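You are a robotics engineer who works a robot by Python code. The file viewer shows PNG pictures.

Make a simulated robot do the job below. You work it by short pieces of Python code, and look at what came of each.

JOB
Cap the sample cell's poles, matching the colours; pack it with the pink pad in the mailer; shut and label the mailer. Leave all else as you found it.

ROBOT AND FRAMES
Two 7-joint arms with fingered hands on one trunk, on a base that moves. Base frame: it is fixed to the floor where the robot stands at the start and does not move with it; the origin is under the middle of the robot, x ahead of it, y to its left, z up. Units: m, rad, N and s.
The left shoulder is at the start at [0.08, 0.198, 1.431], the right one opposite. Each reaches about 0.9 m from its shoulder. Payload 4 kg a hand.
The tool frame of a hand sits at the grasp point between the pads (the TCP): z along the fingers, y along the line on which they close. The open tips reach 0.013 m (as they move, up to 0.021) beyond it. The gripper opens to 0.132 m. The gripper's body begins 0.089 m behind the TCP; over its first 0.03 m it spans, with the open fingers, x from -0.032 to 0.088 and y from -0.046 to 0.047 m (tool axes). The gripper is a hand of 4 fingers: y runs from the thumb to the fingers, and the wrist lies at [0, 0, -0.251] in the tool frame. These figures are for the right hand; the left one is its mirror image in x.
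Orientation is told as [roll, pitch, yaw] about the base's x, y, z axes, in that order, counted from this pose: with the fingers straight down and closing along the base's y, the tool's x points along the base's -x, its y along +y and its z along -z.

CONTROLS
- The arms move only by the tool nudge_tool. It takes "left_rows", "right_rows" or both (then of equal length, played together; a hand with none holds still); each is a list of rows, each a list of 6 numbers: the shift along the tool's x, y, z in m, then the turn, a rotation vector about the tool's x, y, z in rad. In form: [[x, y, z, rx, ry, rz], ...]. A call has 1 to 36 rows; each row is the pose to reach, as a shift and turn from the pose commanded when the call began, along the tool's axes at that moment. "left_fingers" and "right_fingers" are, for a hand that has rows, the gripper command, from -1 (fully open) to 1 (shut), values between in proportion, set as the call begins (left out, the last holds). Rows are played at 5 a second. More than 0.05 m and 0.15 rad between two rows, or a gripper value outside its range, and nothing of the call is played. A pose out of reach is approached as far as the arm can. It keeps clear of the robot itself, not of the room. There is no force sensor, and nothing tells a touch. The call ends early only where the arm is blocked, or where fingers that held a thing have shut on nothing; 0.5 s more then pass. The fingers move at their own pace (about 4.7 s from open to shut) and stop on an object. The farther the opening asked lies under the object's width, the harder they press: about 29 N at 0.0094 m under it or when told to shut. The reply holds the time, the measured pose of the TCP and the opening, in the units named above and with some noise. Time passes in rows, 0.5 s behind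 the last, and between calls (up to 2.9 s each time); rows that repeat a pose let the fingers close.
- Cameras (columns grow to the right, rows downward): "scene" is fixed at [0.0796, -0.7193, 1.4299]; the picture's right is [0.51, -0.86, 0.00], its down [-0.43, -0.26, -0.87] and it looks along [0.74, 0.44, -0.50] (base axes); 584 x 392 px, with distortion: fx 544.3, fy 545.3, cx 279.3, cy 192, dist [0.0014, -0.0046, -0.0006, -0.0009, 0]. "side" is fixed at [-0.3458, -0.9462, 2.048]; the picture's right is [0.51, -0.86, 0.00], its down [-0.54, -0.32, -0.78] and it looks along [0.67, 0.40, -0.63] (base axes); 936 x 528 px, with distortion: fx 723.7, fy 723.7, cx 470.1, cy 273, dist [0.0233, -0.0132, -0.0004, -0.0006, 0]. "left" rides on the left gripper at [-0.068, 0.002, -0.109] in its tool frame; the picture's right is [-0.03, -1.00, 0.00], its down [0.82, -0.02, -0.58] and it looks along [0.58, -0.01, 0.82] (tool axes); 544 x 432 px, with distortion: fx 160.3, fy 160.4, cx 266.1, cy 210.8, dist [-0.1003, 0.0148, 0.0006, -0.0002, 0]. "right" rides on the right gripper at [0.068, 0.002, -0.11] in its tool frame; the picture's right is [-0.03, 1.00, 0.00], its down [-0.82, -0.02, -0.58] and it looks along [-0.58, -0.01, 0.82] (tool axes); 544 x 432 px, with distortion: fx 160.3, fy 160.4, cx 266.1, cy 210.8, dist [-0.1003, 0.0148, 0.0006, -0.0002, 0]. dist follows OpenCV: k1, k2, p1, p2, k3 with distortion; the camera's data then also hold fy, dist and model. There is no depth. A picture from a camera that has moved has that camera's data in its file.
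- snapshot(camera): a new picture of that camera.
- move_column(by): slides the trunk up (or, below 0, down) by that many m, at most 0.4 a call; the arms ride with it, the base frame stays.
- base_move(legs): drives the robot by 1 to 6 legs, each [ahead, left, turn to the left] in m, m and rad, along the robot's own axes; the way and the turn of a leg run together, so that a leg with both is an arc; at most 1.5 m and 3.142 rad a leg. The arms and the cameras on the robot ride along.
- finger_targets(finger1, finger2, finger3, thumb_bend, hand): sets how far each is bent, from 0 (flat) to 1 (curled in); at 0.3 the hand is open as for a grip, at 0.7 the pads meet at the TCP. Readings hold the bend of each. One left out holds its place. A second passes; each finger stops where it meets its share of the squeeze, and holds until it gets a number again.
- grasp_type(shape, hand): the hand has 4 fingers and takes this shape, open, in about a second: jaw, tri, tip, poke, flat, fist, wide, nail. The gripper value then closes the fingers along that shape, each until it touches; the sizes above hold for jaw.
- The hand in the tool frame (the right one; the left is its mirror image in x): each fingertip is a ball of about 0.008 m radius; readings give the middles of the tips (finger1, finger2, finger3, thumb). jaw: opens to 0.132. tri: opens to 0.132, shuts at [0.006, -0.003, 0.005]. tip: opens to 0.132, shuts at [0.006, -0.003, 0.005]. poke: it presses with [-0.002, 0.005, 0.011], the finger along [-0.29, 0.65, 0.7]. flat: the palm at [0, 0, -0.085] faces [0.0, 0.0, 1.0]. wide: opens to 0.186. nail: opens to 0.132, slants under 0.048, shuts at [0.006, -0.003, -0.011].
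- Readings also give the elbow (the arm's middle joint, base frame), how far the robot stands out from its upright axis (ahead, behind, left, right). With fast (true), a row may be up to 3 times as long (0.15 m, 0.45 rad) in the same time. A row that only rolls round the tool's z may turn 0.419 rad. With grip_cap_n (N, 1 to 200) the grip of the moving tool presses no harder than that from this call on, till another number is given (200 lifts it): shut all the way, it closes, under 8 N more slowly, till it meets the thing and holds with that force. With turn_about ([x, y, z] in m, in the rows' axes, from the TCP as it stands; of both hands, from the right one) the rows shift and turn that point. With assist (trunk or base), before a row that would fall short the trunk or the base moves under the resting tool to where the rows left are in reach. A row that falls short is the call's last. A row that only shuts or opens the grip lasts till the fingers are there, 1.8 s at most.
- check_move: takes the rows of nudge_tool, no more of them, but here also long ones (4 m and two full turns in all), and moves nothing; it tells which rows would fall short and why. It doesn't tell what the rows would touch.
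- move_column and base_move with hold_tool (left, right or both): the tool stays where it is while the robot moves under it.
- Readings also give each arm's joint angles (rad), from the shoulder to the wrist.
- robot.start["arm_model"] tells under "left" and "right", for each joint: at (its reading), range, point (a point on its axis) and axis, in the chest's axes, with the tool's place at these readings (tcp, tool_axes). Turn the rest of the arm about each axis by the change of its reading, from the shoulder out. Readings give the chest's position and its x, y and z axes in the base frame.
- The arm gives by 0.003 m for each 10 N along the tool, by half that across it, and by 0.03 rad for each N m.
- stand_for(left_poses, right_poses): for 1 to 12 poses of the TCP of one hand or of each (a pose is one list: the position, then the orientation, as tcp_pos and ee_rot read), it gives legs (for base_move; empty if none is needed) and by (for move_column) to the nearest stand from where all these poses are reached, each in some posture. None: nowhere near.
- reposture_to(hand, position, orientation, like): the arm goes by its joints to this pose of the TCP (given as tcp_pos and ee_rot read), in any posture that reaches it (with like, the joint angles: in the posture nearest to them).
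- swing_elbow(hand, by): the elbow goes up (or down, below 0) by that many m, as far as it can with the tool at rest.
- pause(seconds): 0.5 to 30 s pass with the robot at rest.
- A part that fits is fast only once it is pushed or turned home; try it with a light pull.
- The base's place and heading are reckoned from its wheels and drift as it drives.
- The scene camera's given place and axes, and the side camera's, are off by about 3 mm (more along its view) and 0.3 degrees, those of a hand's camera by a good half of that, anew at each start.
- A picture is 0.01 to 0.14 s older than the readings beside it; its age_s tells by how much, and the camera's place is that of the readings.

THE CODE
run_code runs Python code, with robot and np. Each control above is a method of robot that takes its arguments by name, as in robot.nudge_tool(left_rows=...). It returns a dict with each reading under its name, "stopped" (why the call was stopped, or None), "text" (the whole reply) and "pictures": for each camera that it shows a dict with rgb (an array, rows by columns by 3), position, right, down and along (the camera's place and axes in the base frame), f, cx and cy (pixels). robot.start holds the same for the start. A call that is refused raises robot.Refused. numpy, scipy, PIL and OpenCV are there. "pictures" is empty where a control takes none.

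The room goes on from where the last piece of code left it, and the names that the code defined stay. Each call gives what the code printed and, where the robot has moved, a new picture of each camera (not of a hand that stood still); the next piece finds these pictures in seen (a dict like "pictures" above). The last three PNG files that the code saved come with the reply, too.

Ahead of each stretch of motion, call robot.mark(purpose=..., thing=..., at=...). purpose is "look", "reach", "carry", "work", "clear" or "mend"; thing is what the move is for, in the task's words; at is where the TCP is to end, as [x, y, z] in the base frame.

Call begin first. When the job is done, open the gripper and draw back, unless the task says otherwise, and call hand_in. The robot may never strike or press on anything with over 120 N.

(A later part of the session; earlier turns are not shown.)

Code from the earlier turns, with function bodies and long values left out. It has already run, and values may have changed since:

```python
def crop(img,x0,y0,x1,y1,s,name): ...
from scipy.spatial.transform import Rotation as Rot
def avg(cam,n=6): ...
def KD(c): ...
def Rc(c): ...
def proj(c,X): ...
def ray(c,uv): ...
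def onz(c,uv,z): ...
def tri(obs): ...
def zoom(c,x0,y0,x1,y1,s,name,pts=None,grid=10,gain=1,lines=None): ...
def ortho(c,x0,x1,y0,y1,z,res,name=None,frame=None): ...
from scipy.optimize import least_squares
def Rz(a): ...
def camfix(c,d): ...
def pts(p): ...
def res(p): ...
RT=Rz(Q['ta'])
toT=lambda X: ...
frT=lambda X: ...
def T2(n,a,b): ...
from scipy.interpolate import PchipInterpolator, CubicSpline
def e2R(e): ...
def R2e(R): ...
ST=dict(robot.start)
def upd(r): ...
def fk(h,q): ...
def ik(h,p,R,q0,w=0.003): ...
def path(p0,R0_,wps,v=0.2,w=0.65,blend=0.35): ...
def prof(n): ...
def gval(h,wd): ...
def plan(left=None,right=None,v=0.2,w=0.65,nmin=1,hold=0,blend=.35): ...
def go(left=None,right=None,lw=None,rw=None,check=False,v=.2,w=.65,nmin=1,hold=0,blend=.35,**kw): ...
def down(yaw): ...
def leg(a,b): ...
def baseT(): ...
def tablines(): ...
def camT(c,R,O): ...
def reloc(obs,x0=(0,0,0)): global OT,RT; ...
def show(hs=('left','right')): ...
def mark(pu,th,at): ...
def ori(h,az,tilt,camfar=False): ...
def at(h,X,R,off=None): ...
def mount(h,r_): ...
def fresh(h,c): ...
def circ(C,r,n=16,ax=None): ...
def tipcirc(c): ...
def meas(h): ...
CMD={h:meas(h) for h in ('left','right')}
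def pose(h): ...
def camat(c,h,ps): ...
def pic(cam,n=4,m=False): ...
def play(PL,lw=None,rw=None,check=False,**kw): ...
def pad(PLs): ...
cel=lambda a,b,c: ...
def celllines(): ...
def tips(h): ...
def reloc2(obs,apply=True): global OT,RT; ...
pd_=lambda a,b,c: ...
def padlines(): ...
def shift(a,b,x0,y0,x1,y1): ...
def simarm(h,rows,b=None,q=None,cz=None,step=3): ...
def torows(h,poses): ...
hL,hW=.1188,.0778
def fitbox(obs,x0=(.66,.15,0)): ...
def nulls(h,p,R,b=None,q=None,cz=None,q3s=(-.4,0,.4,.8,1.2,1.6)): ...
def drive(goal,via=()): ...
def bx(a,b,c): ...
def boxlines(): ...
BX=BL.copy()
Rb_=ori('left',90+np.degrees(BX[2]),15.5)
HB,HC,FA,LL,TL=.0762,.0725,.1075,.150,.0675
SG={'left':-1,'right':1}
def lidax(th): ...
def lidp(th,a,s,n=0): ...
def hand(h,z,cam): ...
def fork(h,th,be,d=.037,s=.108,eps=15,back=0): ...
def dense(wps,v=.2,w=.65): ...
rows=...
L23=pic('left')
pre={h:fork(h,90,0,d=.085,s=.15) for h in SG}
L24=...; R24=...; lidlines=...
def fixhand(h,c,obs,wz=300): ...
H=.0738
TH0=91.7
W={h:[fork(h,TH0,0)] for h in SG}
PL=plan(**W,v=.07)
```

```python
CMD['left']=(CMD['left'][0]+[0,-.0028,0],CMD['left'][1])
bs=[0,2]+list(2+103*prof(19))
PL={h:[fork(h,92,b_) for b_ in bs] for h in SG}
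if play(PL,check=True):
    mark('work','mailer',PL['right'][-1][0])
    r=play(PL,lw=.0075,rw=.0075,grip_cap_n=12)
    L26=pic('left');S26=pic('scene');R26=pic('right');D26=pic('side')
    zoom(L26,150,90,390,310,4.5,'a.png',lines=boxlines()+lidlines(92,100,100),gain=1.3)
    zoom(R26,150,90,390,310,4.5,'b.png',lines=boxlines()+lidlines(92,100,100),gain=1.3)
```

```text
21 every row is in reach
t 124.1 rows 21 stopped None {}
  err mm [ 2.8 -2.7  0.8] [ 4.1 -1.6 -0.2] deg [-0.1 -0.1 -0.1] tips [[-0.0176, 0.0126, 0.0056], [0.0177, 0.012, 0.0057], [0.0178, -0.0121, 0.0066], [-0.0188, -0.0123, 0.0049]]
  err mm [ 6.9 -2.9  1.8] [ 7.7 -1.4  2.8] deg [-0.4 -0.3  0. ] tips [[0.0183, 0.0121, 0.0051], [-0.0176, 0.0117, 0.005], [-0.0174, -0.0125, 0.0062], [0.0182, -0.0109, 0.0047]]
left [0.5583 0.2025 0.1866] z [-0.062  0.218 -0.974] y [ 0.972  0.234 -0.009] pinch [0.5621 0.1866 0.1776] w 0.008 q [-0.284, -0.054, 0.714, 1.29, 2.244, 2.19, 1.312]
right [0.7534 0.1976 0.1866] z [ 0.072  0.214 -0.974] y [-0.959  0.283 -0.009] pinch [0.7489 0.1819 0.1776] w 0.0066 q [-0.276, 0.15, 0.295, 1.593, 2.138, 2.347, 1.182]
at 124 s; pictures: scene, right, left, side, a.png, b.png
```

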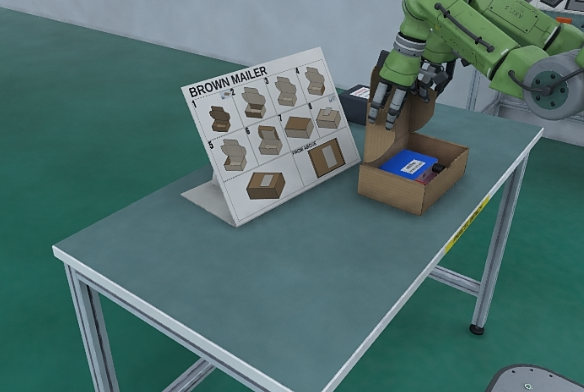

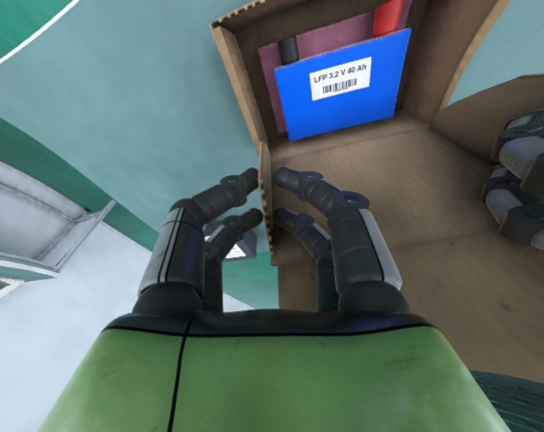

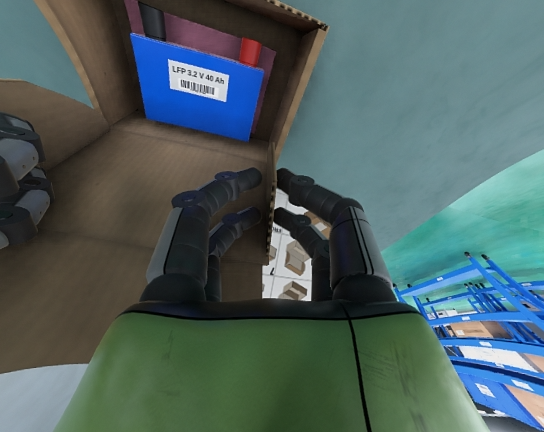

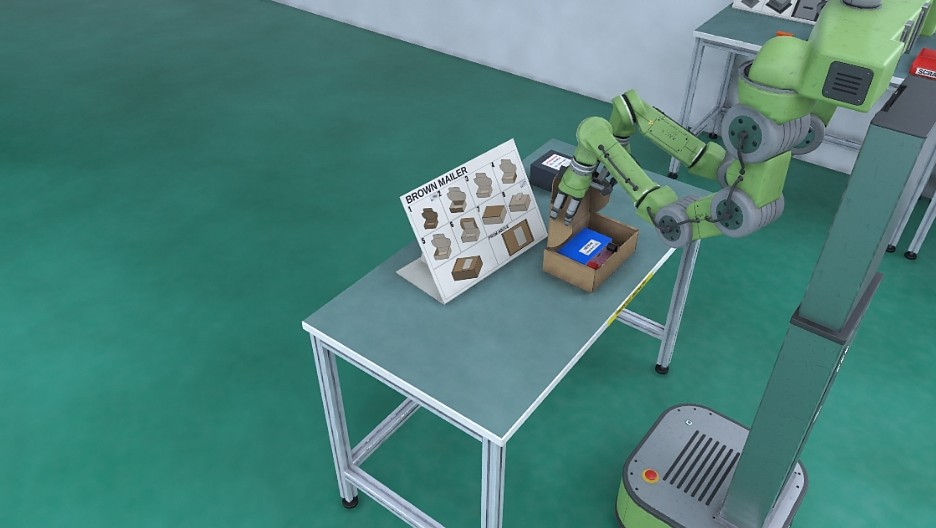

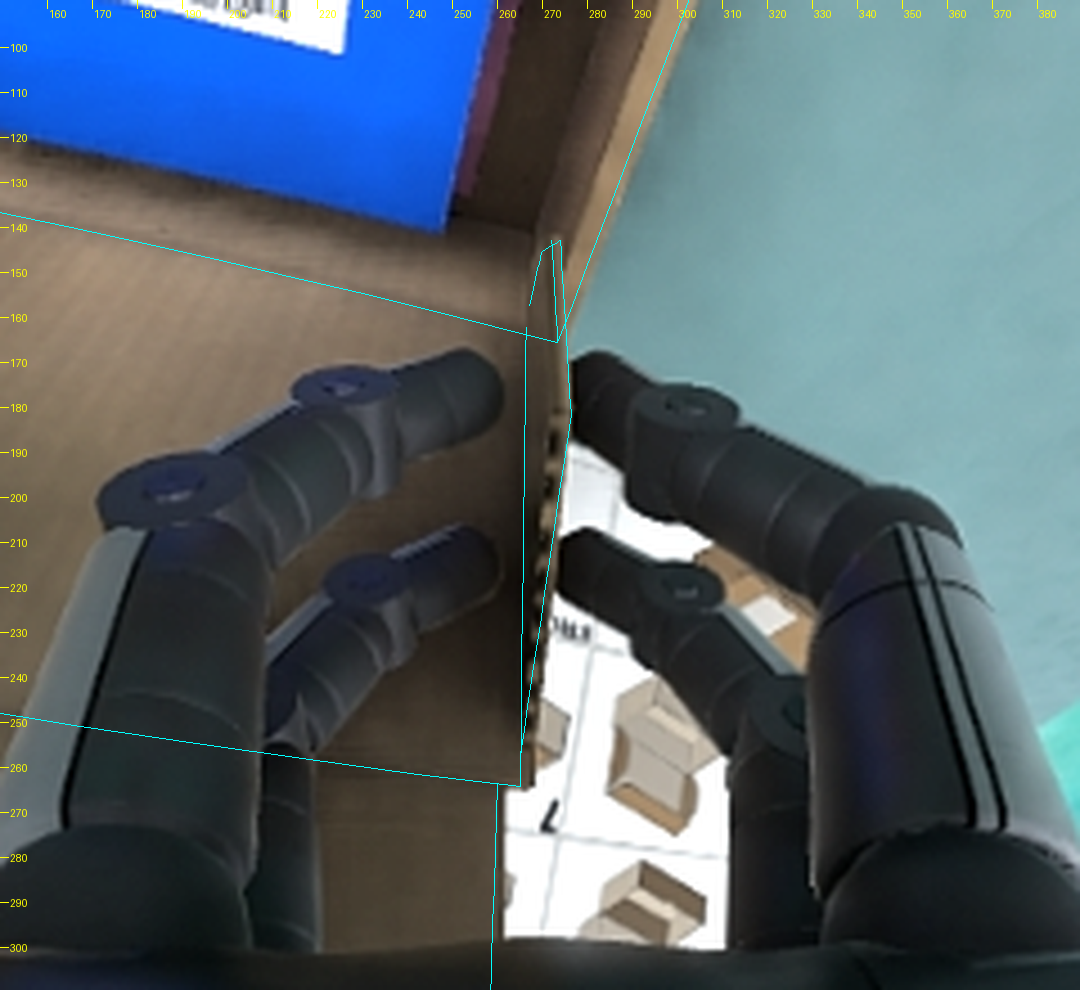

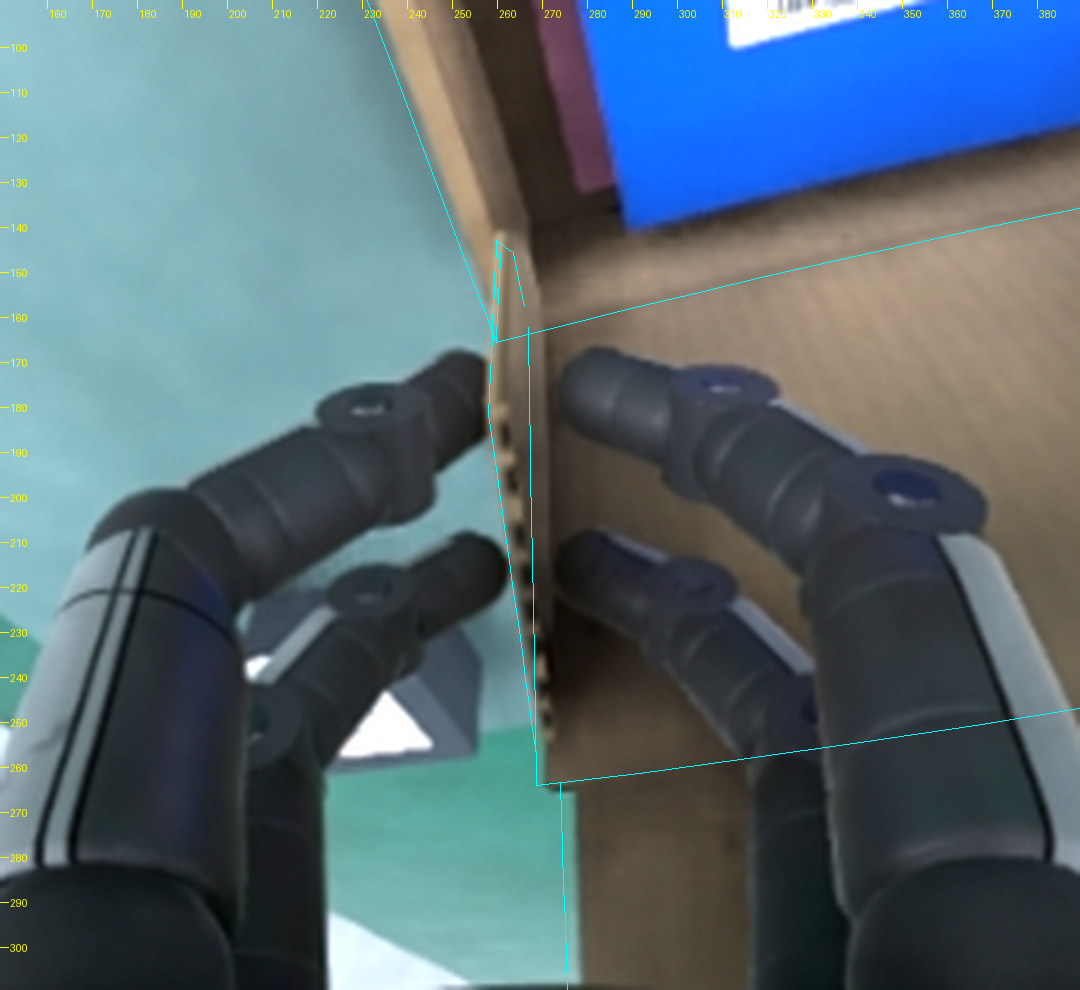

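```python
HC=.073
pr_=prof(15)
PL={h:[fork(h,92,103),fork(h,92,102),fork(h,92,102),fork(h,92,102)]+[fork(h,92-55*s_,102-3*s_) for s_ in pr_] for h in SG}
if play(PL,check=True):
    mark('work','mailer',PL['right'][-1][0])
    r=play(PL,lw=0,rw=0,grip_cap_n=8)
    L27=pic('left');S27=pic('scene');R27=pic('right');D27=pic('side')
    zoom(S27,340,60,520,225,6,'a.png',lines=lidlines(37,99,99),gain=1.5)
```

```text
19 every row is in reach
t 128.4 rows 19 stopped None {}
  err mm [ 3.6 -3.4  1.3] [ 5.2 -1.8  0.2] deg [ 0.1 -0.1  0. ] tips [[-0.0175, 0.0046, 0.0045], [0.0179, 0.0053, 0.0047], [0.0176, -0.0076, 0.0051], [-0.0182, -0.0099, 0.0044]]
  err mm [ 6.3 -2.9  0.2] [ 5.8 -1.8  0.8] deg [-0.2 -0.1  0. ] tips [[0.0188, 0.0041, 0.0035], [-0.0182, 0.0072, 0.0052], [-0.0179, -0.0065, 0.0046], [0.0176, -0.0104, 0.0052]]
left [0.5524 0.1228 0.1107] z [-0.017  0.926 -0.377] y [0.99  0.069 0.125] pinch [0.5548 0.1208 0.0923] w 0.0026 q [-0.642, -0.483, 0.103, 1.716, 1.691, 0.775, 2.976]
right [0.7553 0.1177 0.1107] z [ 0.064  0.924 -0.377] y [-0.985  0.119  0.125] pinch [0.7528 0.1158 0.0923] w 0.0029 q [-0.614, -0.368, -0.147, 1.862, 1.726, 0.749, 2.936]
at 128 s; pictures: scene, right, left, side, a.png
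```

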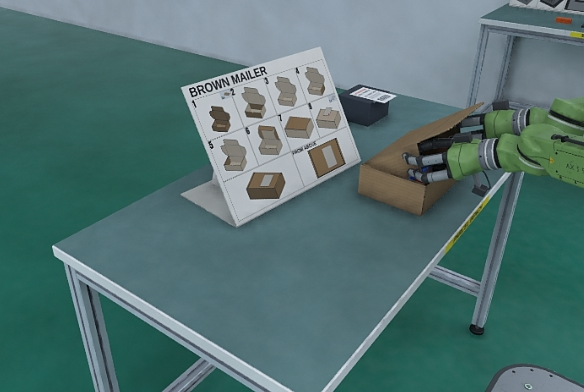

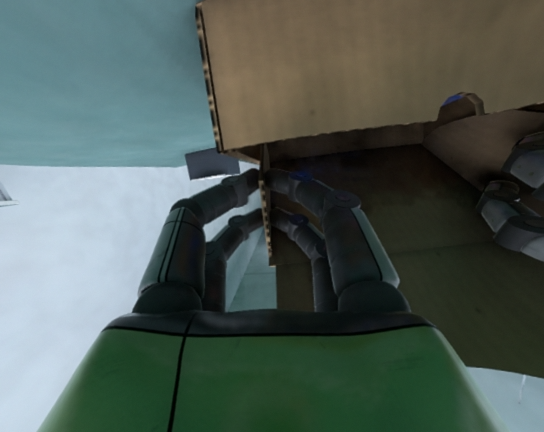

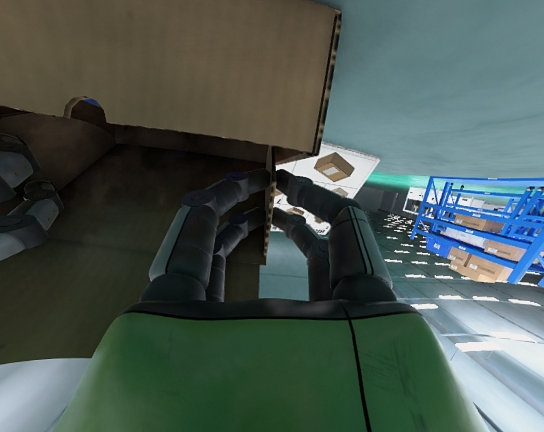

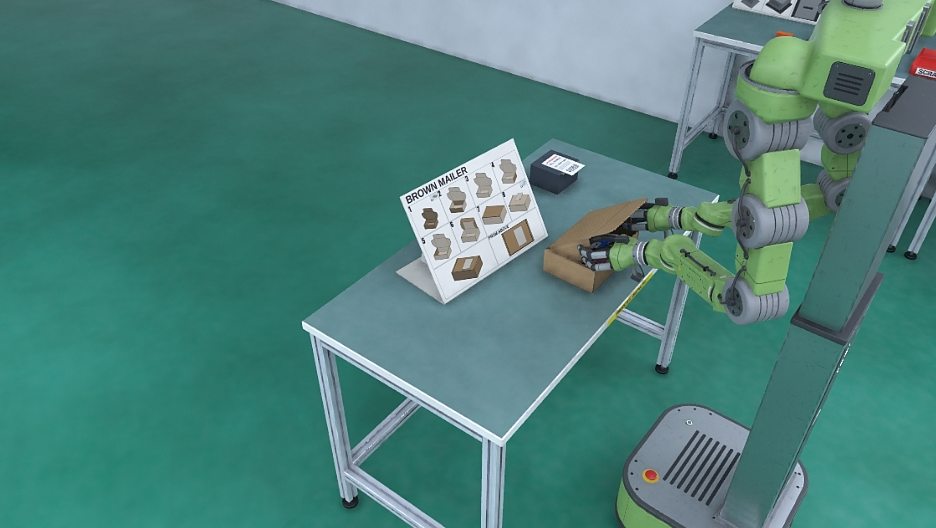

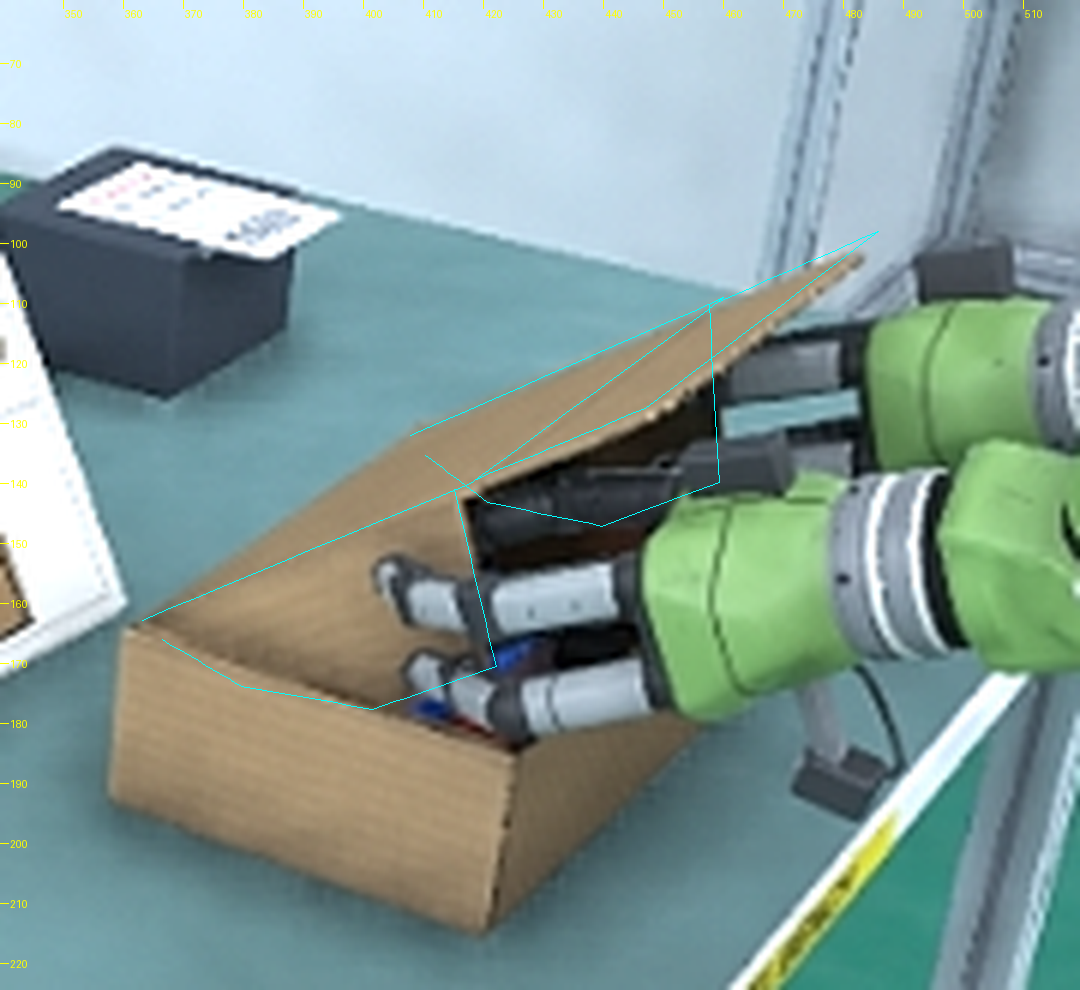

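```python
azB=np.degrees(BX[2])
Rtop=ori('left',azB,8)
def ltop(th,s,a=-.035,gap=0,R=None):
    R=Rtop if R is None else R
    ea,es,en=lidax(th);T=np.array([[-.018,.008,.005],[-.018,-.008,.005],[.018,.008,.005],[.018,-.008,.005]])@R.T
    k=np.argmax(T@en);return lidp(th,a,s,-(.0095+gap))-T[k],R
p1=fork('left',39,92,back=.047)
wps=[p1,(bx(-.195,-.065,.145),fork('left',55,75)[1]),(bx(-.17,-.01,.20),fork('left',85,25)[1]),ltop(48,.075,gap=.02),ltop(48,.075)]
PL=pad({'left':(plan(left=wps,blend=.4,v=.16)['left'],3)})
simarm('left',PL['left'],step=4)
if play(PL,check=True):
    mark('reach','mailer',wps[-1][0])
    r=play(PL,lw=.018)
    L28=pic('left');S28=pic('scene')
    zoom(S28,340,60,520,225,6,'a.png',lines=lidlines(37,92,99),gain=1.5)
```

```text
0 [0.552 0.123 0.111] err 0.000 [-0.61 -0.48  0.1   1.71  1.7   0.75  2.97] elb [ 0.38 -0.34  0.31] wr [ 0.56 -0.11  0.21]
4 [0.548 0.094 0.127] err 0.000 [-0.67 -0.6   0.13  1.82  1.75  0.79  2.83] elb [ 0.36 -0.36  0.33] wr [ 0.55 -0.14  0.23]
8 [0.465 0.099 0.147] err 0.023 [-0.07 -0.43 -0.2   2.3   2.84  0.97  1.11] elb [ 0.43 -0.39  0.32] wr [ 0.47 -0.09  0.32]
12 [0.472 0.125 0.174] err 0.007 [ 0.15 -0.09 -0.21  2.3   2.84  1.84  0.15] elb [ 0.45 -0.28  0.29] wr [0.42 0.01 0.39]
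16 [0.501 0.155 0.192] err 0.000 [ 0.05  0.21 -0.16  2.07  2.46  2.44 -0.45] elb [ 0.45 -0.18  0.3 ] wr [0.44 0.1  0.43]
20 [0.599 0.197 0.167] err 0.000 [-0.21  0.48 -0.21  1.68  2.4   2.39 -0.53] elb [ 0.49 -0.1   0.33] wr [0.56 0.19 0.41]
23 [0.638 0.198 0.143] err 0.000 [-0.3   0.56 -0.24  1.53  2.46  2.27 -0.48] elb [ 0.51 -0.09  0.34] wr [0.6  0.2  0.39]
24 left hand would fall short: row 8, 9, 10, 11, 12, 13, 14, 15, 16, 17, 18, 19, 20, 21, 22, 23 (row 8: joint 5 at its end (1 is at the shoulder); short by 0.007 m and 0.035 rad; another posture of the arm reaches the last pose; with assist the robot looks for a place from which the rows are in reach)
at 128 s; pictures: scene, side
```

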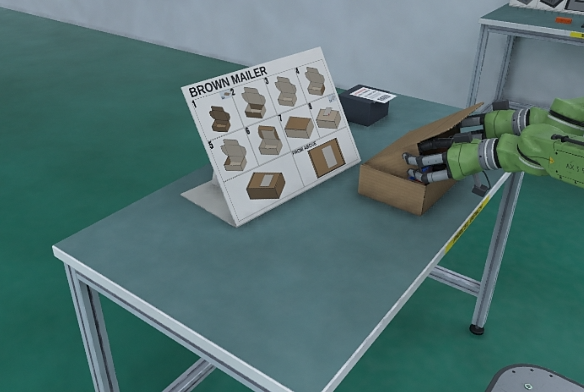

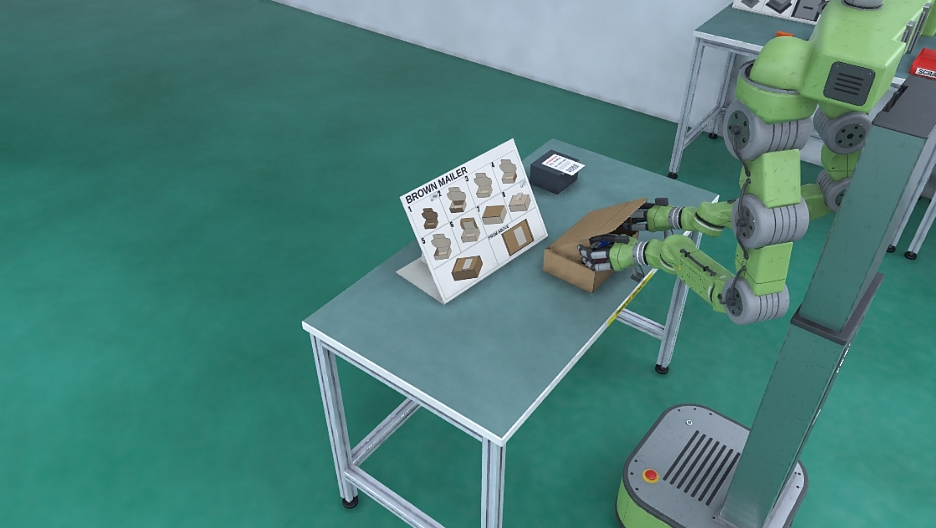

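```python
def dirv(az,el): a,e=np.radians([az,el]);return np.array([np.cos(a)*np.cos(e),np.sin(a)*np.cos(e),np.sin(e)])
wps=[p1,([.45,.09,.135],hand('left',dirv(108,-36),[-.3,0,-1])),([.465,.15,.195],hand('left',dirv(95,-72),[-1,-.5,0])),ltop(48,.075,gap=.025),ltop(48,.075)]
PL=pad({'left':(plan(left=wps,blend=.4,v=.16)['left'],3)})
def handpts(h,ps,wd):
    p,R=ps;sg=SG[h];P=[];ty=wd/2+.008
    for x in(-.018,.018):
        for s_ in(-1,1):
            J=np.array([[x,s_*ty,.005],[x,s_*(ty*.78+.016),-.014],[x,s_*(.039+.27*ty),-.044],[x,s_*.033,-.088]])
            for a,b in zip(J[:-1],J[1:]): P+=[(q,.009) for q in np.linspace(a,b,4)]
    P+=[(np.array([0,y,-.115]),.035) for y in(-.015,.015)]+[(np.array([0,0,z]),.04) for z in(-.15,-.19)]+[(np.array([0,0,-.25]),.055),(np.array([sg*.074,0,-.118]),.018),(np.array([-sg*.04,0,-.13]),.014)]
    return np.array([p+R@q for q,_ in P]),np.array([r_ for _,r_ in P])
def cloud(th,ph=0,flaps=True,walls=True,lid=True,tuck=True):
    ea,es,en=lidax(th);C=[];A=np.arange(-.104,.105,.004)
    if lid: C+=[lidp(th,0,0)+a*ea+s*es for a in A for s in np.arange(0,.151,.004)]
    et=np.cos(np.radians(ph))*es+np.sin(np.radians(ph))*en
    if tuck: C+=[lidp(th,0,LL)+a*ea+s*et for a in A for s in np.arange(0,.069,.004)]
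    if flaps: C+=[lidp(th,0,0)+sg*FA*ea+s*es+d*en for sg in(-1,1) for d in np.arange(0,.066,.004) for s in np.arange(d,.1436-.36*d,.004)]
    if walls: C+=[bx(a,-hW,c) for a in np.arange(-hL,hL,.004) for c in np.arange(H,0,-.008)]+[bx(sg*hL,b,c) for sg in(-1,1) for b in np.arange(-hW,hW,.004) for c in np.arange(H,0,-.008)]
    return np.array(C)
from scipy.spatial import cKDTree
def clear(h,rows,wd,C):
    T=cKDTree(C);return [int(1e3*np.min(T.query(P)[0]-r_)) for P,r_ in (handpts(h,ps,wd) for ps in rows)]
cl=clear('left',PL['left'],.018,cloud(37));print(cl)
if play(PL,check=True) and min(cl)>=3:
    mark('reach','mailer',wps[-1][0])
    r=play(PL,lw=.018)
    L28=pic('left');S28=pic('scene')
    zoom(S28,340,60,520,225,6,'a.png',lines=lidlines(37,92,99),gain=1.5)
```

```text
[0, 0, 0, 1, 10, 12, 21, 27, 35, 36, 35, 33, 33, 34, 37, 42, 44, 43, 36, 29, 26, 26, 29, 32, 19, 9]
26 every row is in reach
at 128 s; pictures: scene, side
```

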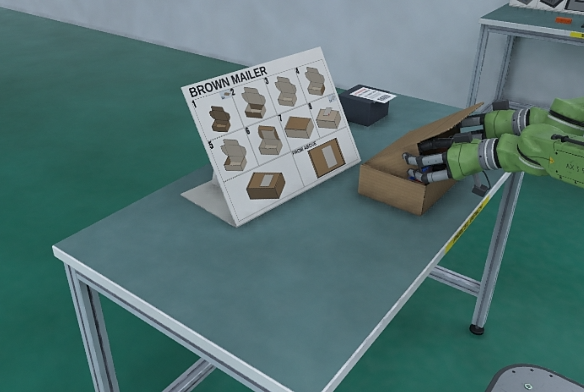

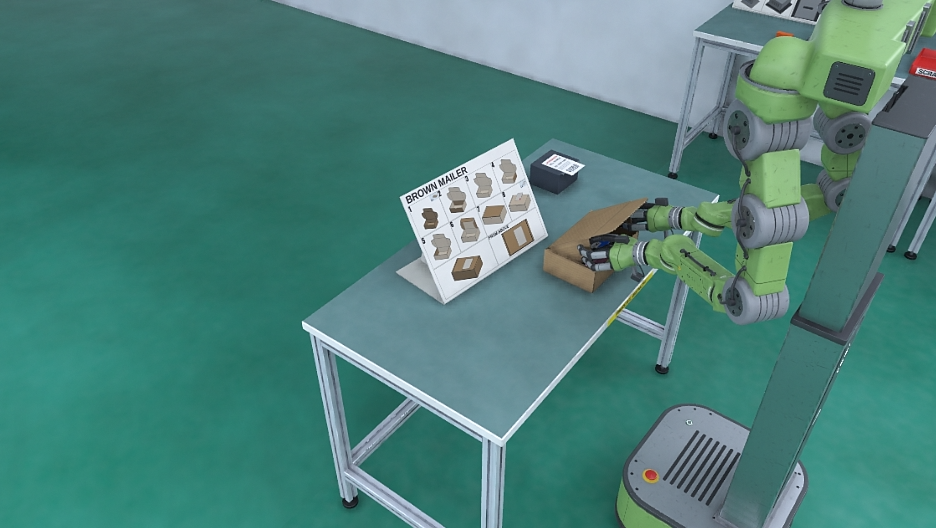

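```python
mark('reach','mailer',wps[-1][0])
r=play(PL,lw=.018)
L28=pic('left');S28=pic('scene');D28=pic('side')
zoom(S28,340,60,520,225,6,'a.png',lines=lidlines(37,92,99),gain=1.5,pts=tips('left'))
zoom(D28,520,140,600,205,12,'b.png')
```

```text
t 135.6 rows 26 stopped None {}
  err mm [ 5.2 -0.7 -0.9] [ 6.2 -0.3 -2.2] deg [ 0.1 -0.   0.1] tips [[-0.0179, 0.0171, 0.0049], [0.0176, 0.0164, 0.0055], [0.0176, -0.017, 0.0045], [-0.0194, -0.0173, 0.0049]]
left [0.6379 0.1984 0.1425] z [ 0.139 -0.004 -0.99 ] y [-0.025 -1.    -0.   ] pinch [0.6208 0.1989 0.1351] w 0.0186 q [-0.312, 0.147, 0.682, 0.901, 2.574, 2.075, -0.368]
at 136 s; pictures: scene, left, side, a.png, b.png
```

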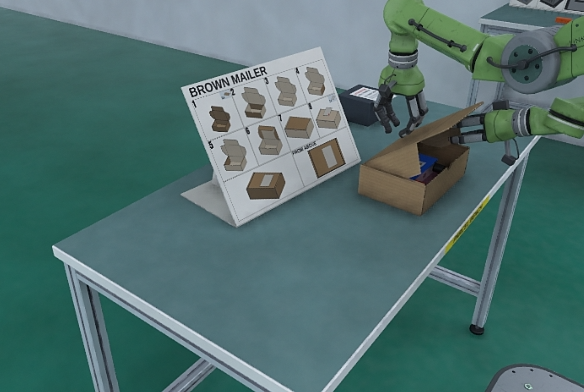

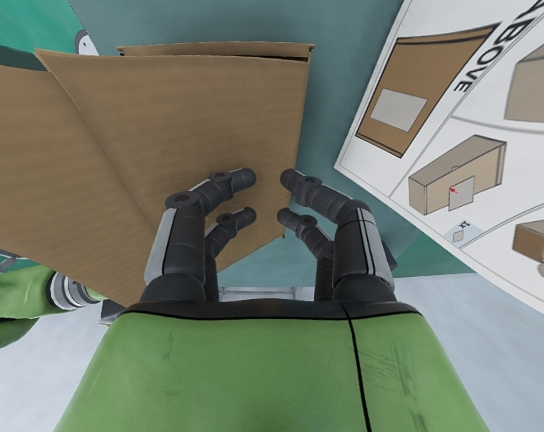

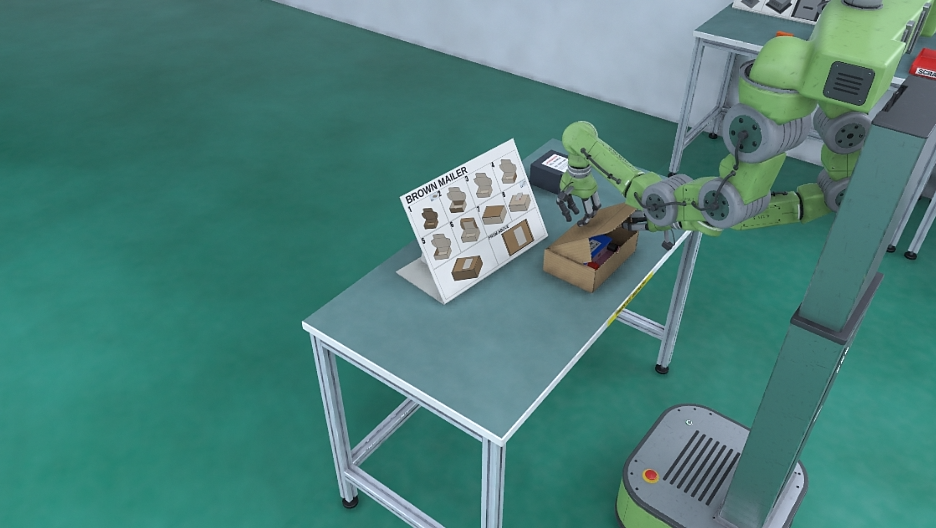

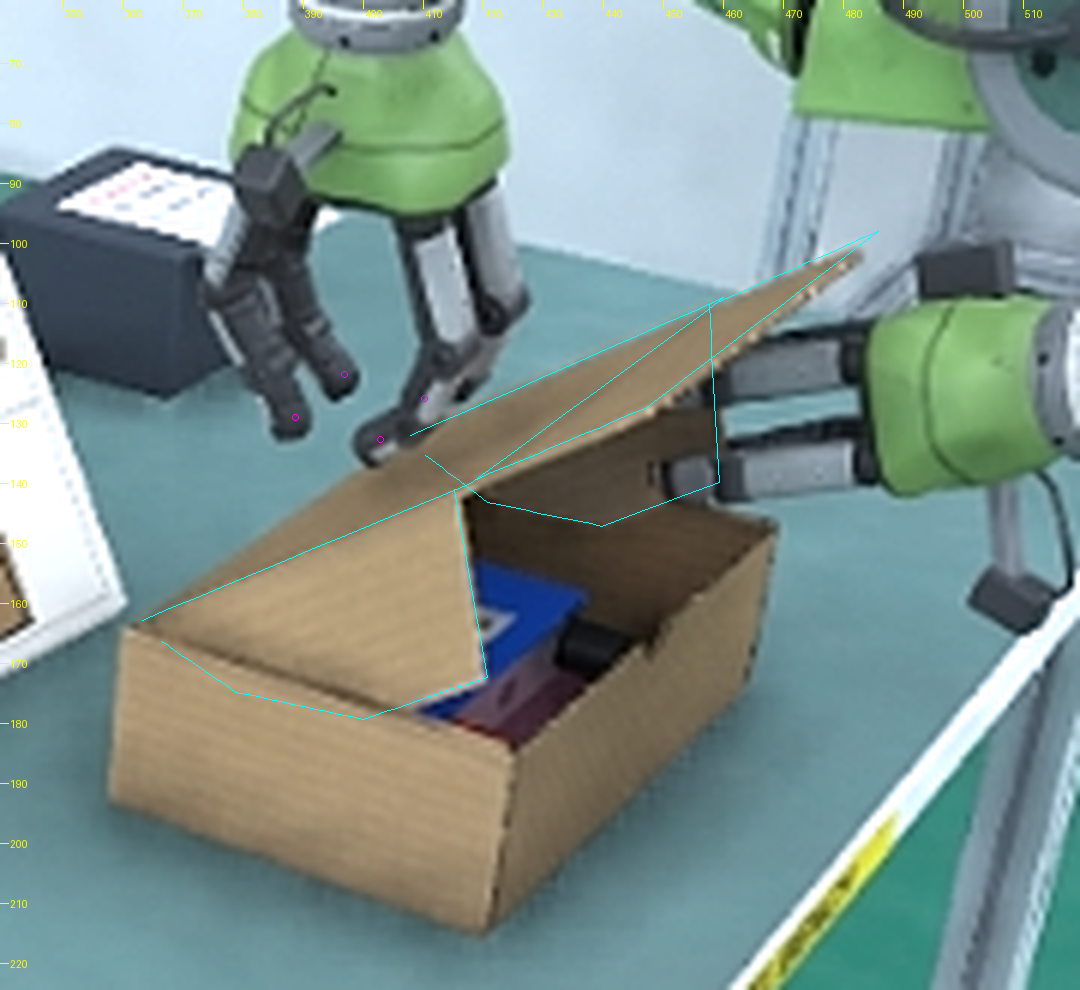

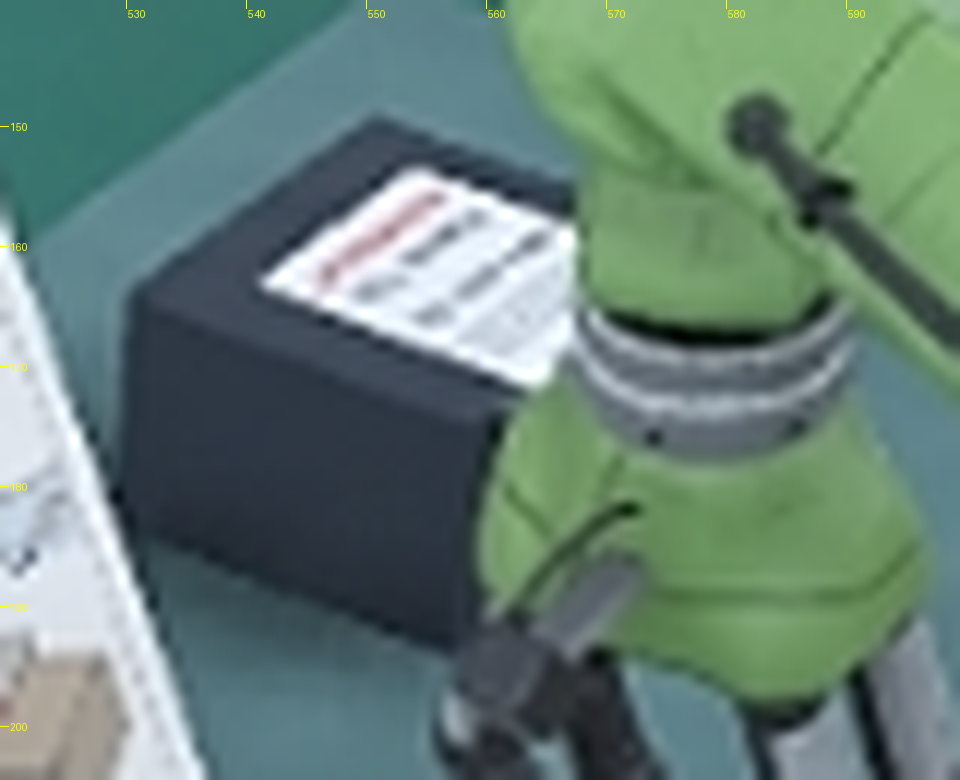

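```python
def tuckp(th,ph,l,a=0,n=0):
    ea,es,en=lidax(th);f=np.radians(ph);et=np.cos(f)*es+np.sin(f)*en;nt=-np.sin(f)*es+np.cos(f)*en
    return lidp(th,a,LL)+l*et+n*nt
def Rfw(ga,az=0): return hand('right',dirv(90+azB+az,-ga),dirv(azB+az,0))
def tpin(th,ph,ga,l=.055,a=.02,back=0):
    R=Rfw(ga);return tuckp(th,ph,l,a)-R[:,2]*(.005+back),R
pb=fork('right',39,92,back=.045)
pb=(pb[0],pb[1]@Rot.from_euler('z',0).as_matrix())
wps=[pb,(bx(.06,-.118,.145),hand('right',dirv(90+azB,-25),[1,0,-.4])),(bx(.02,-.118,.225),Rfw(25))]
PL=pad({'right':(plan(right=wps,blend=.4,v=.14)['right'],3)})
simarm('right',PL['right'],step=4)
cl=clear('right',PL['right'],.03,cloud(37));cl2=clear('right',PL['right'],.03,cloud(45));print(cl,cl2)
if play(PL,check=True) and min(cl[4:]+cl2[4:])>=2:
    mark('reach','mailer',wps[-1][0])
    r=play(PL,rw=.03)
    L29=pic('left');S29=pic('scene');R29=pic('right')
    zoom(S29,340,60,520,225,6,'a.png',lines=lidlines(42,90,90),gain=1.5,pts=tips('right'))
```

```text
0 [0.755 0.118 0.111] err 0.000 [-0.63 -0.35 -0.15  1.84  1.72  0.76  2.94] elb [ 0.9  -0.35  0.31] wr [ 0.74 -0.11  0.21]
4 [0.757 0.092 0.125] err 0.000 [-0.68 -0.44 -0.13  1.95  1.77  0.81  2.81] elb [ 0.92 -0.37  0.32] wr [ 0.75 -0.14  0.22]
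8 [0.743 0.064 0.137] err 0.000 [-0.84 -0.5  -0.11  2.02  1.73  0.98  2.33] elb [ 0.95 -0.37  0.33] wr [ 0.74 -0.16  0.24]
12 [0.725 0.048 0.142] err 0.000 [-1.   -0.51 -0.09  2.02  1.68  1.16  1.82] elb [ 0.96 -0.35  0.33] wr [ 0.72 -0.18  0.25]
16 [0.697 0.038 0.175] err 0.000 [-1.14 -0.51 -0.02  2.08  1.65  1.38  1.21] elb [ 0.96 -0.33  0.32] wr [ 0.69 -0.19  0.28]
19 [0.672 0.038 0.225] err 0.000 [-1.19 -0.49  0.08  2.15  1.63  1.55  0.79] elb [ 0.95 -0.31  0.31] wr [ 0.67 -0.19  0.33]
[5, 5, 5, 6, 12, 17, 20, 16, 14, 13, 12, 11, 11, 13, 13, 8, 0, 4, 17, 16] [6, 6, 6, 9, 14, 23, 23, 25, 29, 34, 37, 40, 41, 42, 43, 38, 28, 17, 18, 21]
20 every row is in reach
at 136 s; pictures: scene, side
```

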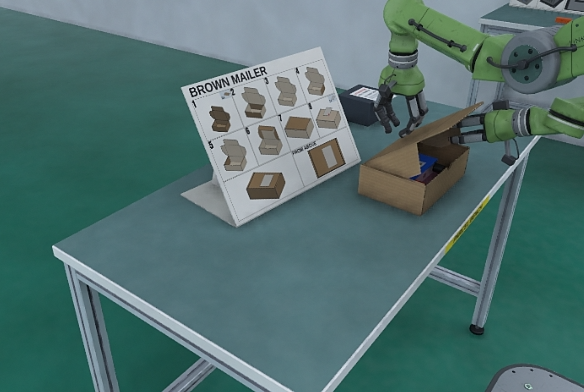

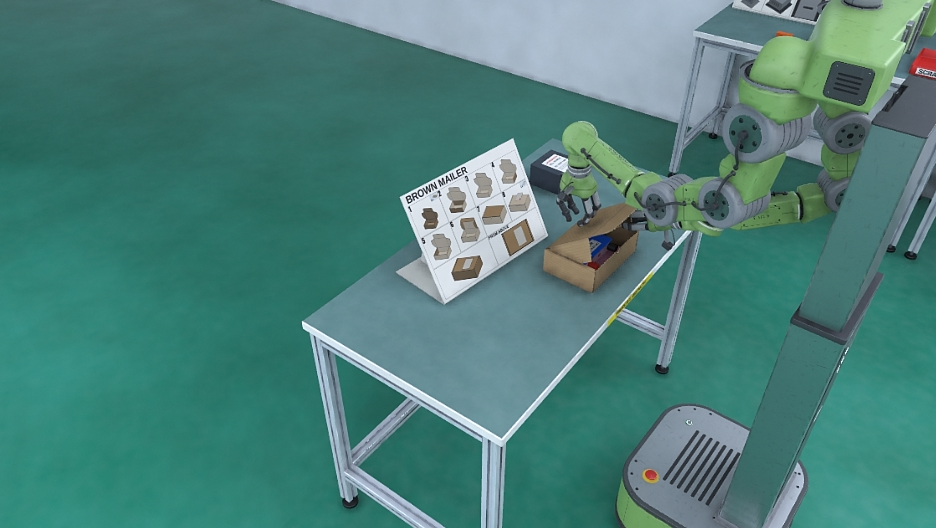

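```python
wps=[pb,(bx(.06,-.13,.145),hand('right',dirv(90+azB,-25),[1,0,-.4])),(bx(.02,-.125,.225),Rfw(25))]
PL=pad({'right':(plan(right=wps,blend=.4,v=.14)['right'],3)})
cl=clear('right',PL['right'],.03,cloud(37));print(cl)
if play(PL,check=True) and min(cl[4:])>=2:
    mark('reach','mailer',wps[-1][0])
    r=play(PL,rw=.03)
    L29=pic('left');S29=pic('scene');R29=pic('right')
    zoom(S29,340,60,520,225,6,'a.png',lines=lidlines(42,90,90),gain=1.5,pts=tips('right'))
    zoom(R29,100,0,544,330,2.5,'b.png',lines=lidlines(42,90,90)+boxlines(),gain=1.5,grid=20)
```

```text
[5, 5, 5, 6, 12, 17, 21, 18, 17, 16, 16, 16, 17, 19, 21, 17, 7, 10, 24, 23]
20 every row is in reach
t 141.6 rows 20 stopped None {}
  err mm [ 6.2 -1.4  1. ] [ 5.4 -2.1 -0.1] deg [-0.1 -0.1 -0.2] tips [[0.0185, 0.0233, 0.0048], [-0.0176, 0.0234, 0.0051], [-0.0179, -0.0227, 0.0057], [0.0177, -0.0227, 0.0041]]
right [0.6716 0.0315 0.225 ] z [ 0.023  0.906 -0.423] y [-0.011 -0.422 -0.906] pinch [0.6897 0.0355 0.2229] w 0.0301 q [-1.232, -0.538, 0.117, 2.157, 1.597, 1.604, 0.792]
at 142 s; pictures: scene, right, side, a.png, b.png
```

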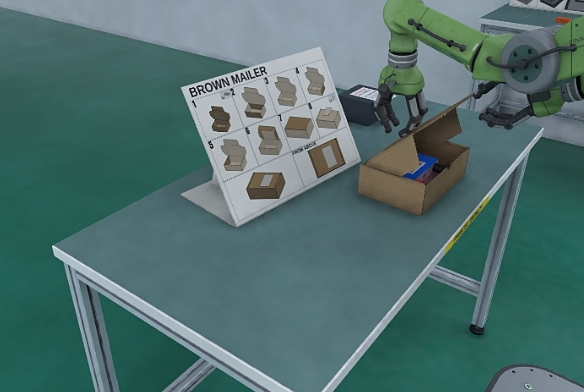

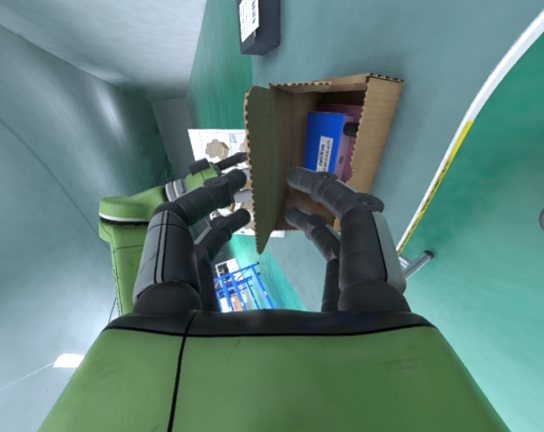

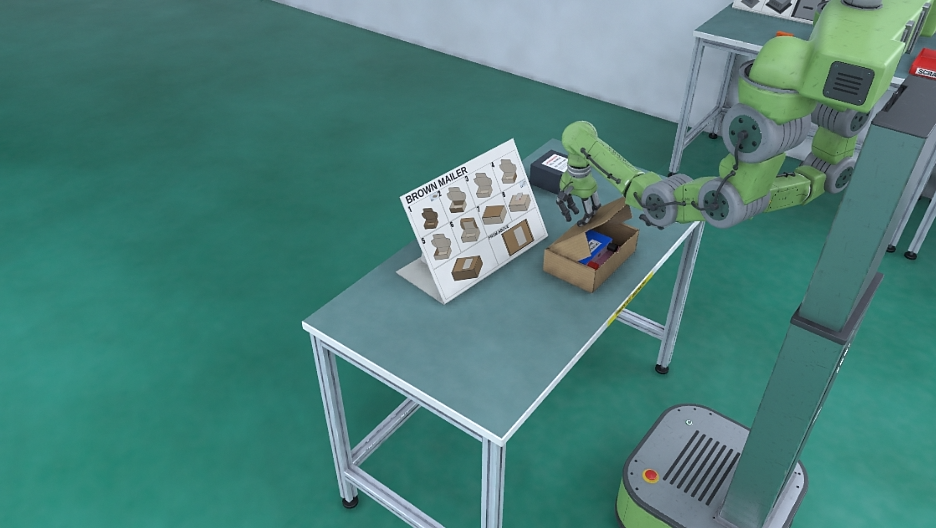

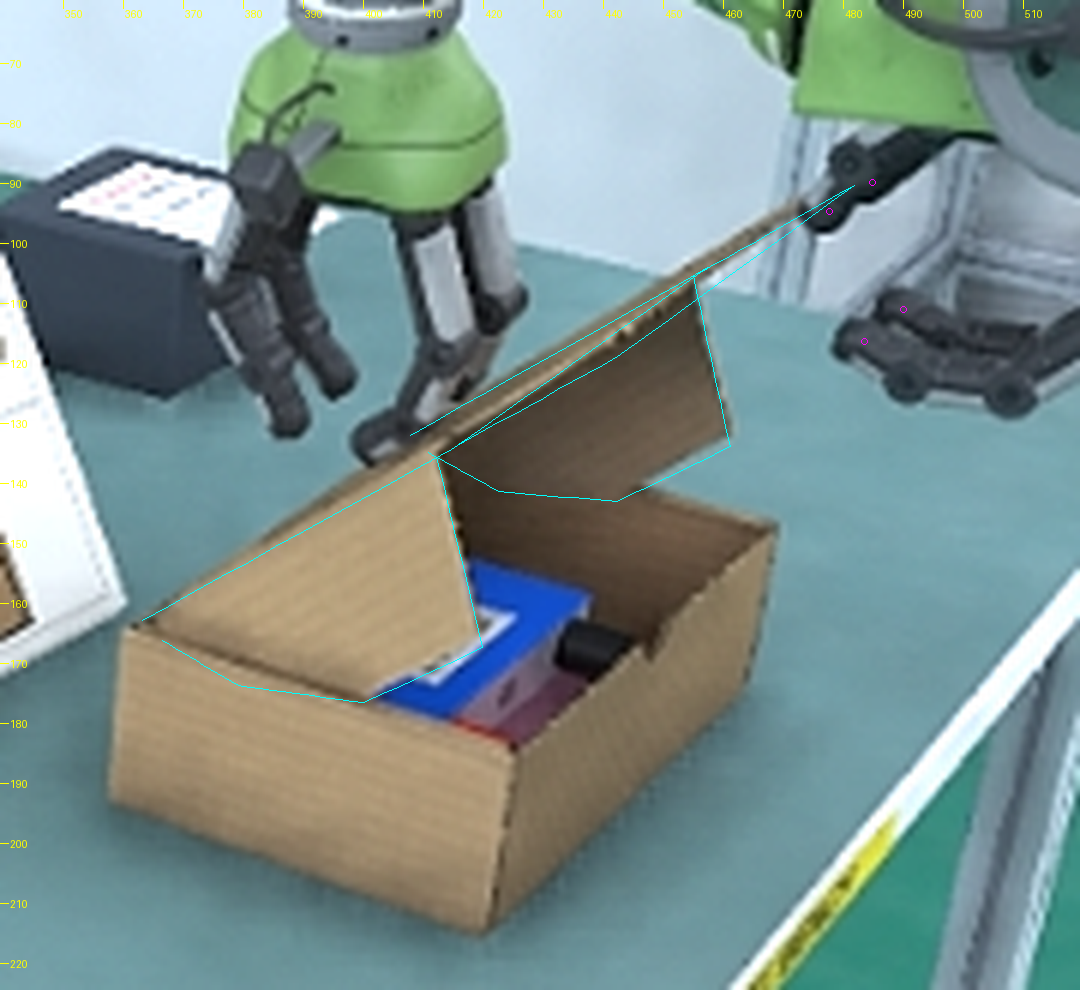

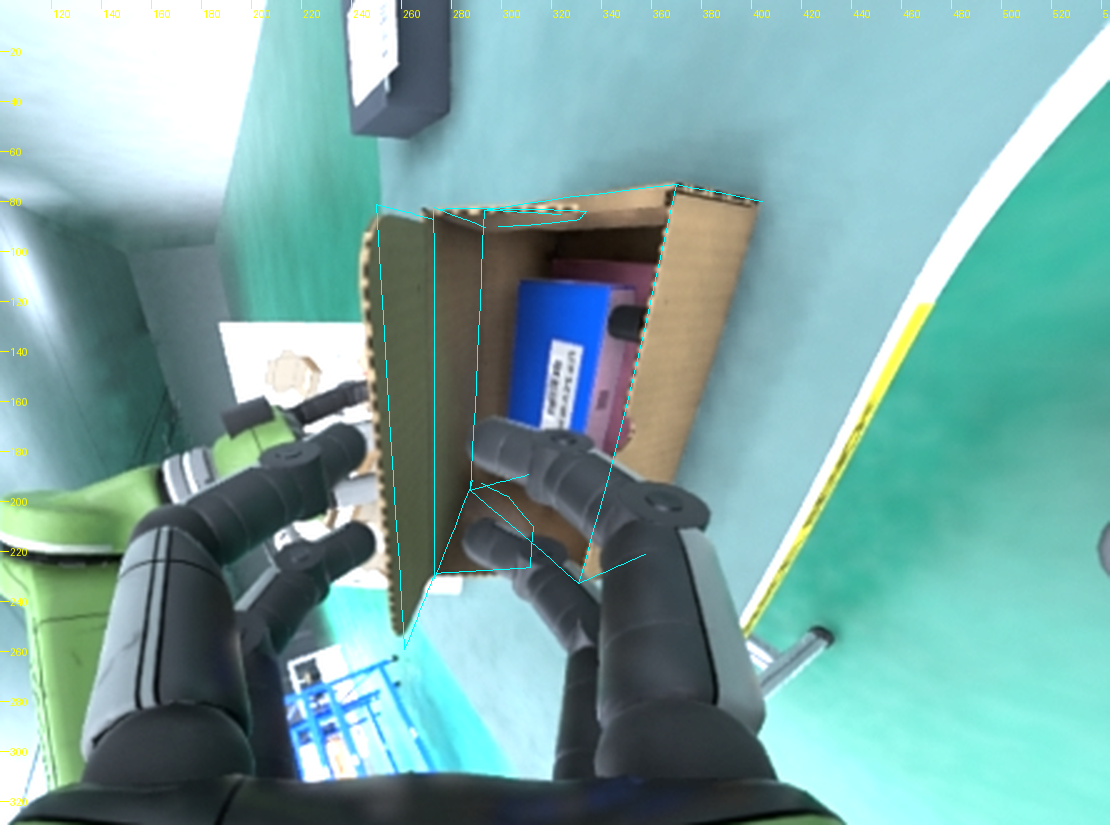

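```python
t0=tpin(43,0,26,l=.053)
pr=plan(right=[tpin(43,0,26,l=.085),t0],v=.08)['right']
pl=plan(left=[(pose('left')[0]+[0,0,.004],Rtop)],v=.02)['left']
PL=pad({'left':(pl,0),'right':(pr,0)})
key=np.array([[43,0,26],[38,18,9],[38,35,-2],[40,52,-8]],float)
def keyrows(key,n,f):
    x=np.linspace(0,1,len(key));I=PchipInterpolator(x,key);return [f(*I(s_)) for s_ in prof(n)]
rows=keyrows(key,10,lambda a,b,c:tpin(a,b,c,l=.053))
key2=np.array([[40,52,-8],[43,80,-14],[45,105,-18]],float)
rows2=keyrows(key2,8,lambda a,b,c:tpin(a,b,c,l=.053))
simarm('right',pr+rows+rows2,step=4)
print(clear('right',rows+rows2,.005,cloud(43,lid=False,tuck=False,flaps=False)))
if play({'right':pr+rows+rows2},check=True):
    mark('reach','mailer',t0[0])
    r=play(PL,lw=0.0,rw=.018,grip_cap_n=15)
    mark('work','mailer',rows[-1][0])
    r=play({'right':[t0]*4+rows},rw=0,grip_cap_n=15)
    L30=pic('left');S30=pic('scene');R30=pic('right')
    zoom(S30,340,60,520,225,6,'a.png',lines=lidlines(40,90,90,52)+boxlines(),gain=1.5,pts=tips('right'))
    zoom(R30,130,20,450,320,3,'b.png',lines=lidlines(40,90,90,52)+boxlines(),gain=1.4,grid=20)
```

```text
0 [0.672 0.036 0.227] err 0.000 [-1.2  -0.52  0.12  2.14  1.62  1.57  0.78] elb [ 0.95 -0.31  0.32] wr [ 0.67 -0.19  0.33]
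4 [0.673 0.076 0.217] err 0.000 [-1.02 -0.45  0.11  2.08  1.77  1.38  0.75] elb [ 0.92 -0.32  0.31] wr [ 0.67 -0.15  0.33]
8 [0.672 0.062 0.189] err 0.000 [-1.16 -0.41 -0.02  1.9   1.38  1.36  1.2 ] elb [ 0.94 -0.31  0.31] wr [ 0.67 -0.18  0.24]
12 [0.672 0.057 0.165] err 0.000 [-1.22 -0.26 -0.13  1.57  0.93  1.51  1.58] elb [ 0.91 -0.29  0.3 ] wr [ 0.67 -0.19  0.15]
16 [0.672 0.062 0.156] err 0.000 [-1.18 -0.18 -0.17  1.42  0.78  1.55  1.69] elb [ 0.89 -0.29  0.3 ] wr [ 0.67 -0.19  0.12]
20 [0.673 0.082 0.138] err 0.000 [-1.06 -0.01 -0.23  1.13  0.54  1.64  1.89] elb [ 0.85 -0.27  0.29] wr [ 0.67 -0.16  0.07]
23 [0.673 0.095 0.132] err 0.000 [-0.99  0.08 -0.25  0.97  0.42  1.69  1.97] elb [ 0.83 -0.25  0.29] wr [ 0.67 -0.14  0.05]
[112, 102, 92, 84, 77, 71, 64, 59, 55, 54, 51, 45, 36, 28, 19, 11, 6, 4]
24 every row is in reach
t 143.2 rows 6 stopped None {}
  err mm [ 2.9 -0.1  0.4] [ 5.  -0.7 -1.1] deg [ 0.  -0.1  0.1] tips [[-0.0176, 0.0083, 0.0046], [0.017, 0.0062, 0.0059], [0.0182, -0.0051, 0.0059], [-0.0188, -0.0035, 0.0051]]
  err mm [ 7.3 -1.1  1. ] [ 6.5 -2.7  1.7] deg [-0.  -0.1  0. ] tips [[0.0174, 0.0169, 0.0047], [-0.0183, 0.0165, 0.0045], [-0.0175, -0.0171, 0.0057], [0.0178, -0.0174, 0.0054]]
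left [0.6379 0.1984 0.1465] z [ 0.139 -0.004 -0.99 ] y [-0.025 -1.    -0.   ] pinch [0.6208 0.1989 0.1391] w 0.0002 q [-0.311, 0.138, 0.698, 0.906, 2.564, 2.094, -0.379]
right [0.6728 0.0797 0.2136] z [ 0.023  0.899 -0.438] y [-0.011 -0.438 -0.899] pinch [0.6909 0.0837 0.2114] w 0.0189 q [-1.0, -0.473, 0.113, 2.094, 1.785, 1.356, 0.752]
t 147.3 rows 14 stopped None {}
  err mm [ 6.  -5.2  1.9] [ 6.  -5.8  2.3] deg [0.1 0.  0.2] tips [[0.018, 0.0022, 0.0032], [-0.0184, 0.0025, 0.0021], [-0.0177, -0.0126, 0.004], [0.0177, -0.0128, 0.0047]]
right [0.6724 0.061  0.1577] z [0.025 0.99  0.139] y [ 0.004  0.139 -0.99 ] pinch [0.6905 0.0655 0.1584] w 0.0076 q [-1.201, -0.229, -0.157, 1.475, 0.803, 1.56, 1.66]
at 147 s; pictures: scene, right, left, side, a.png, b.png
```

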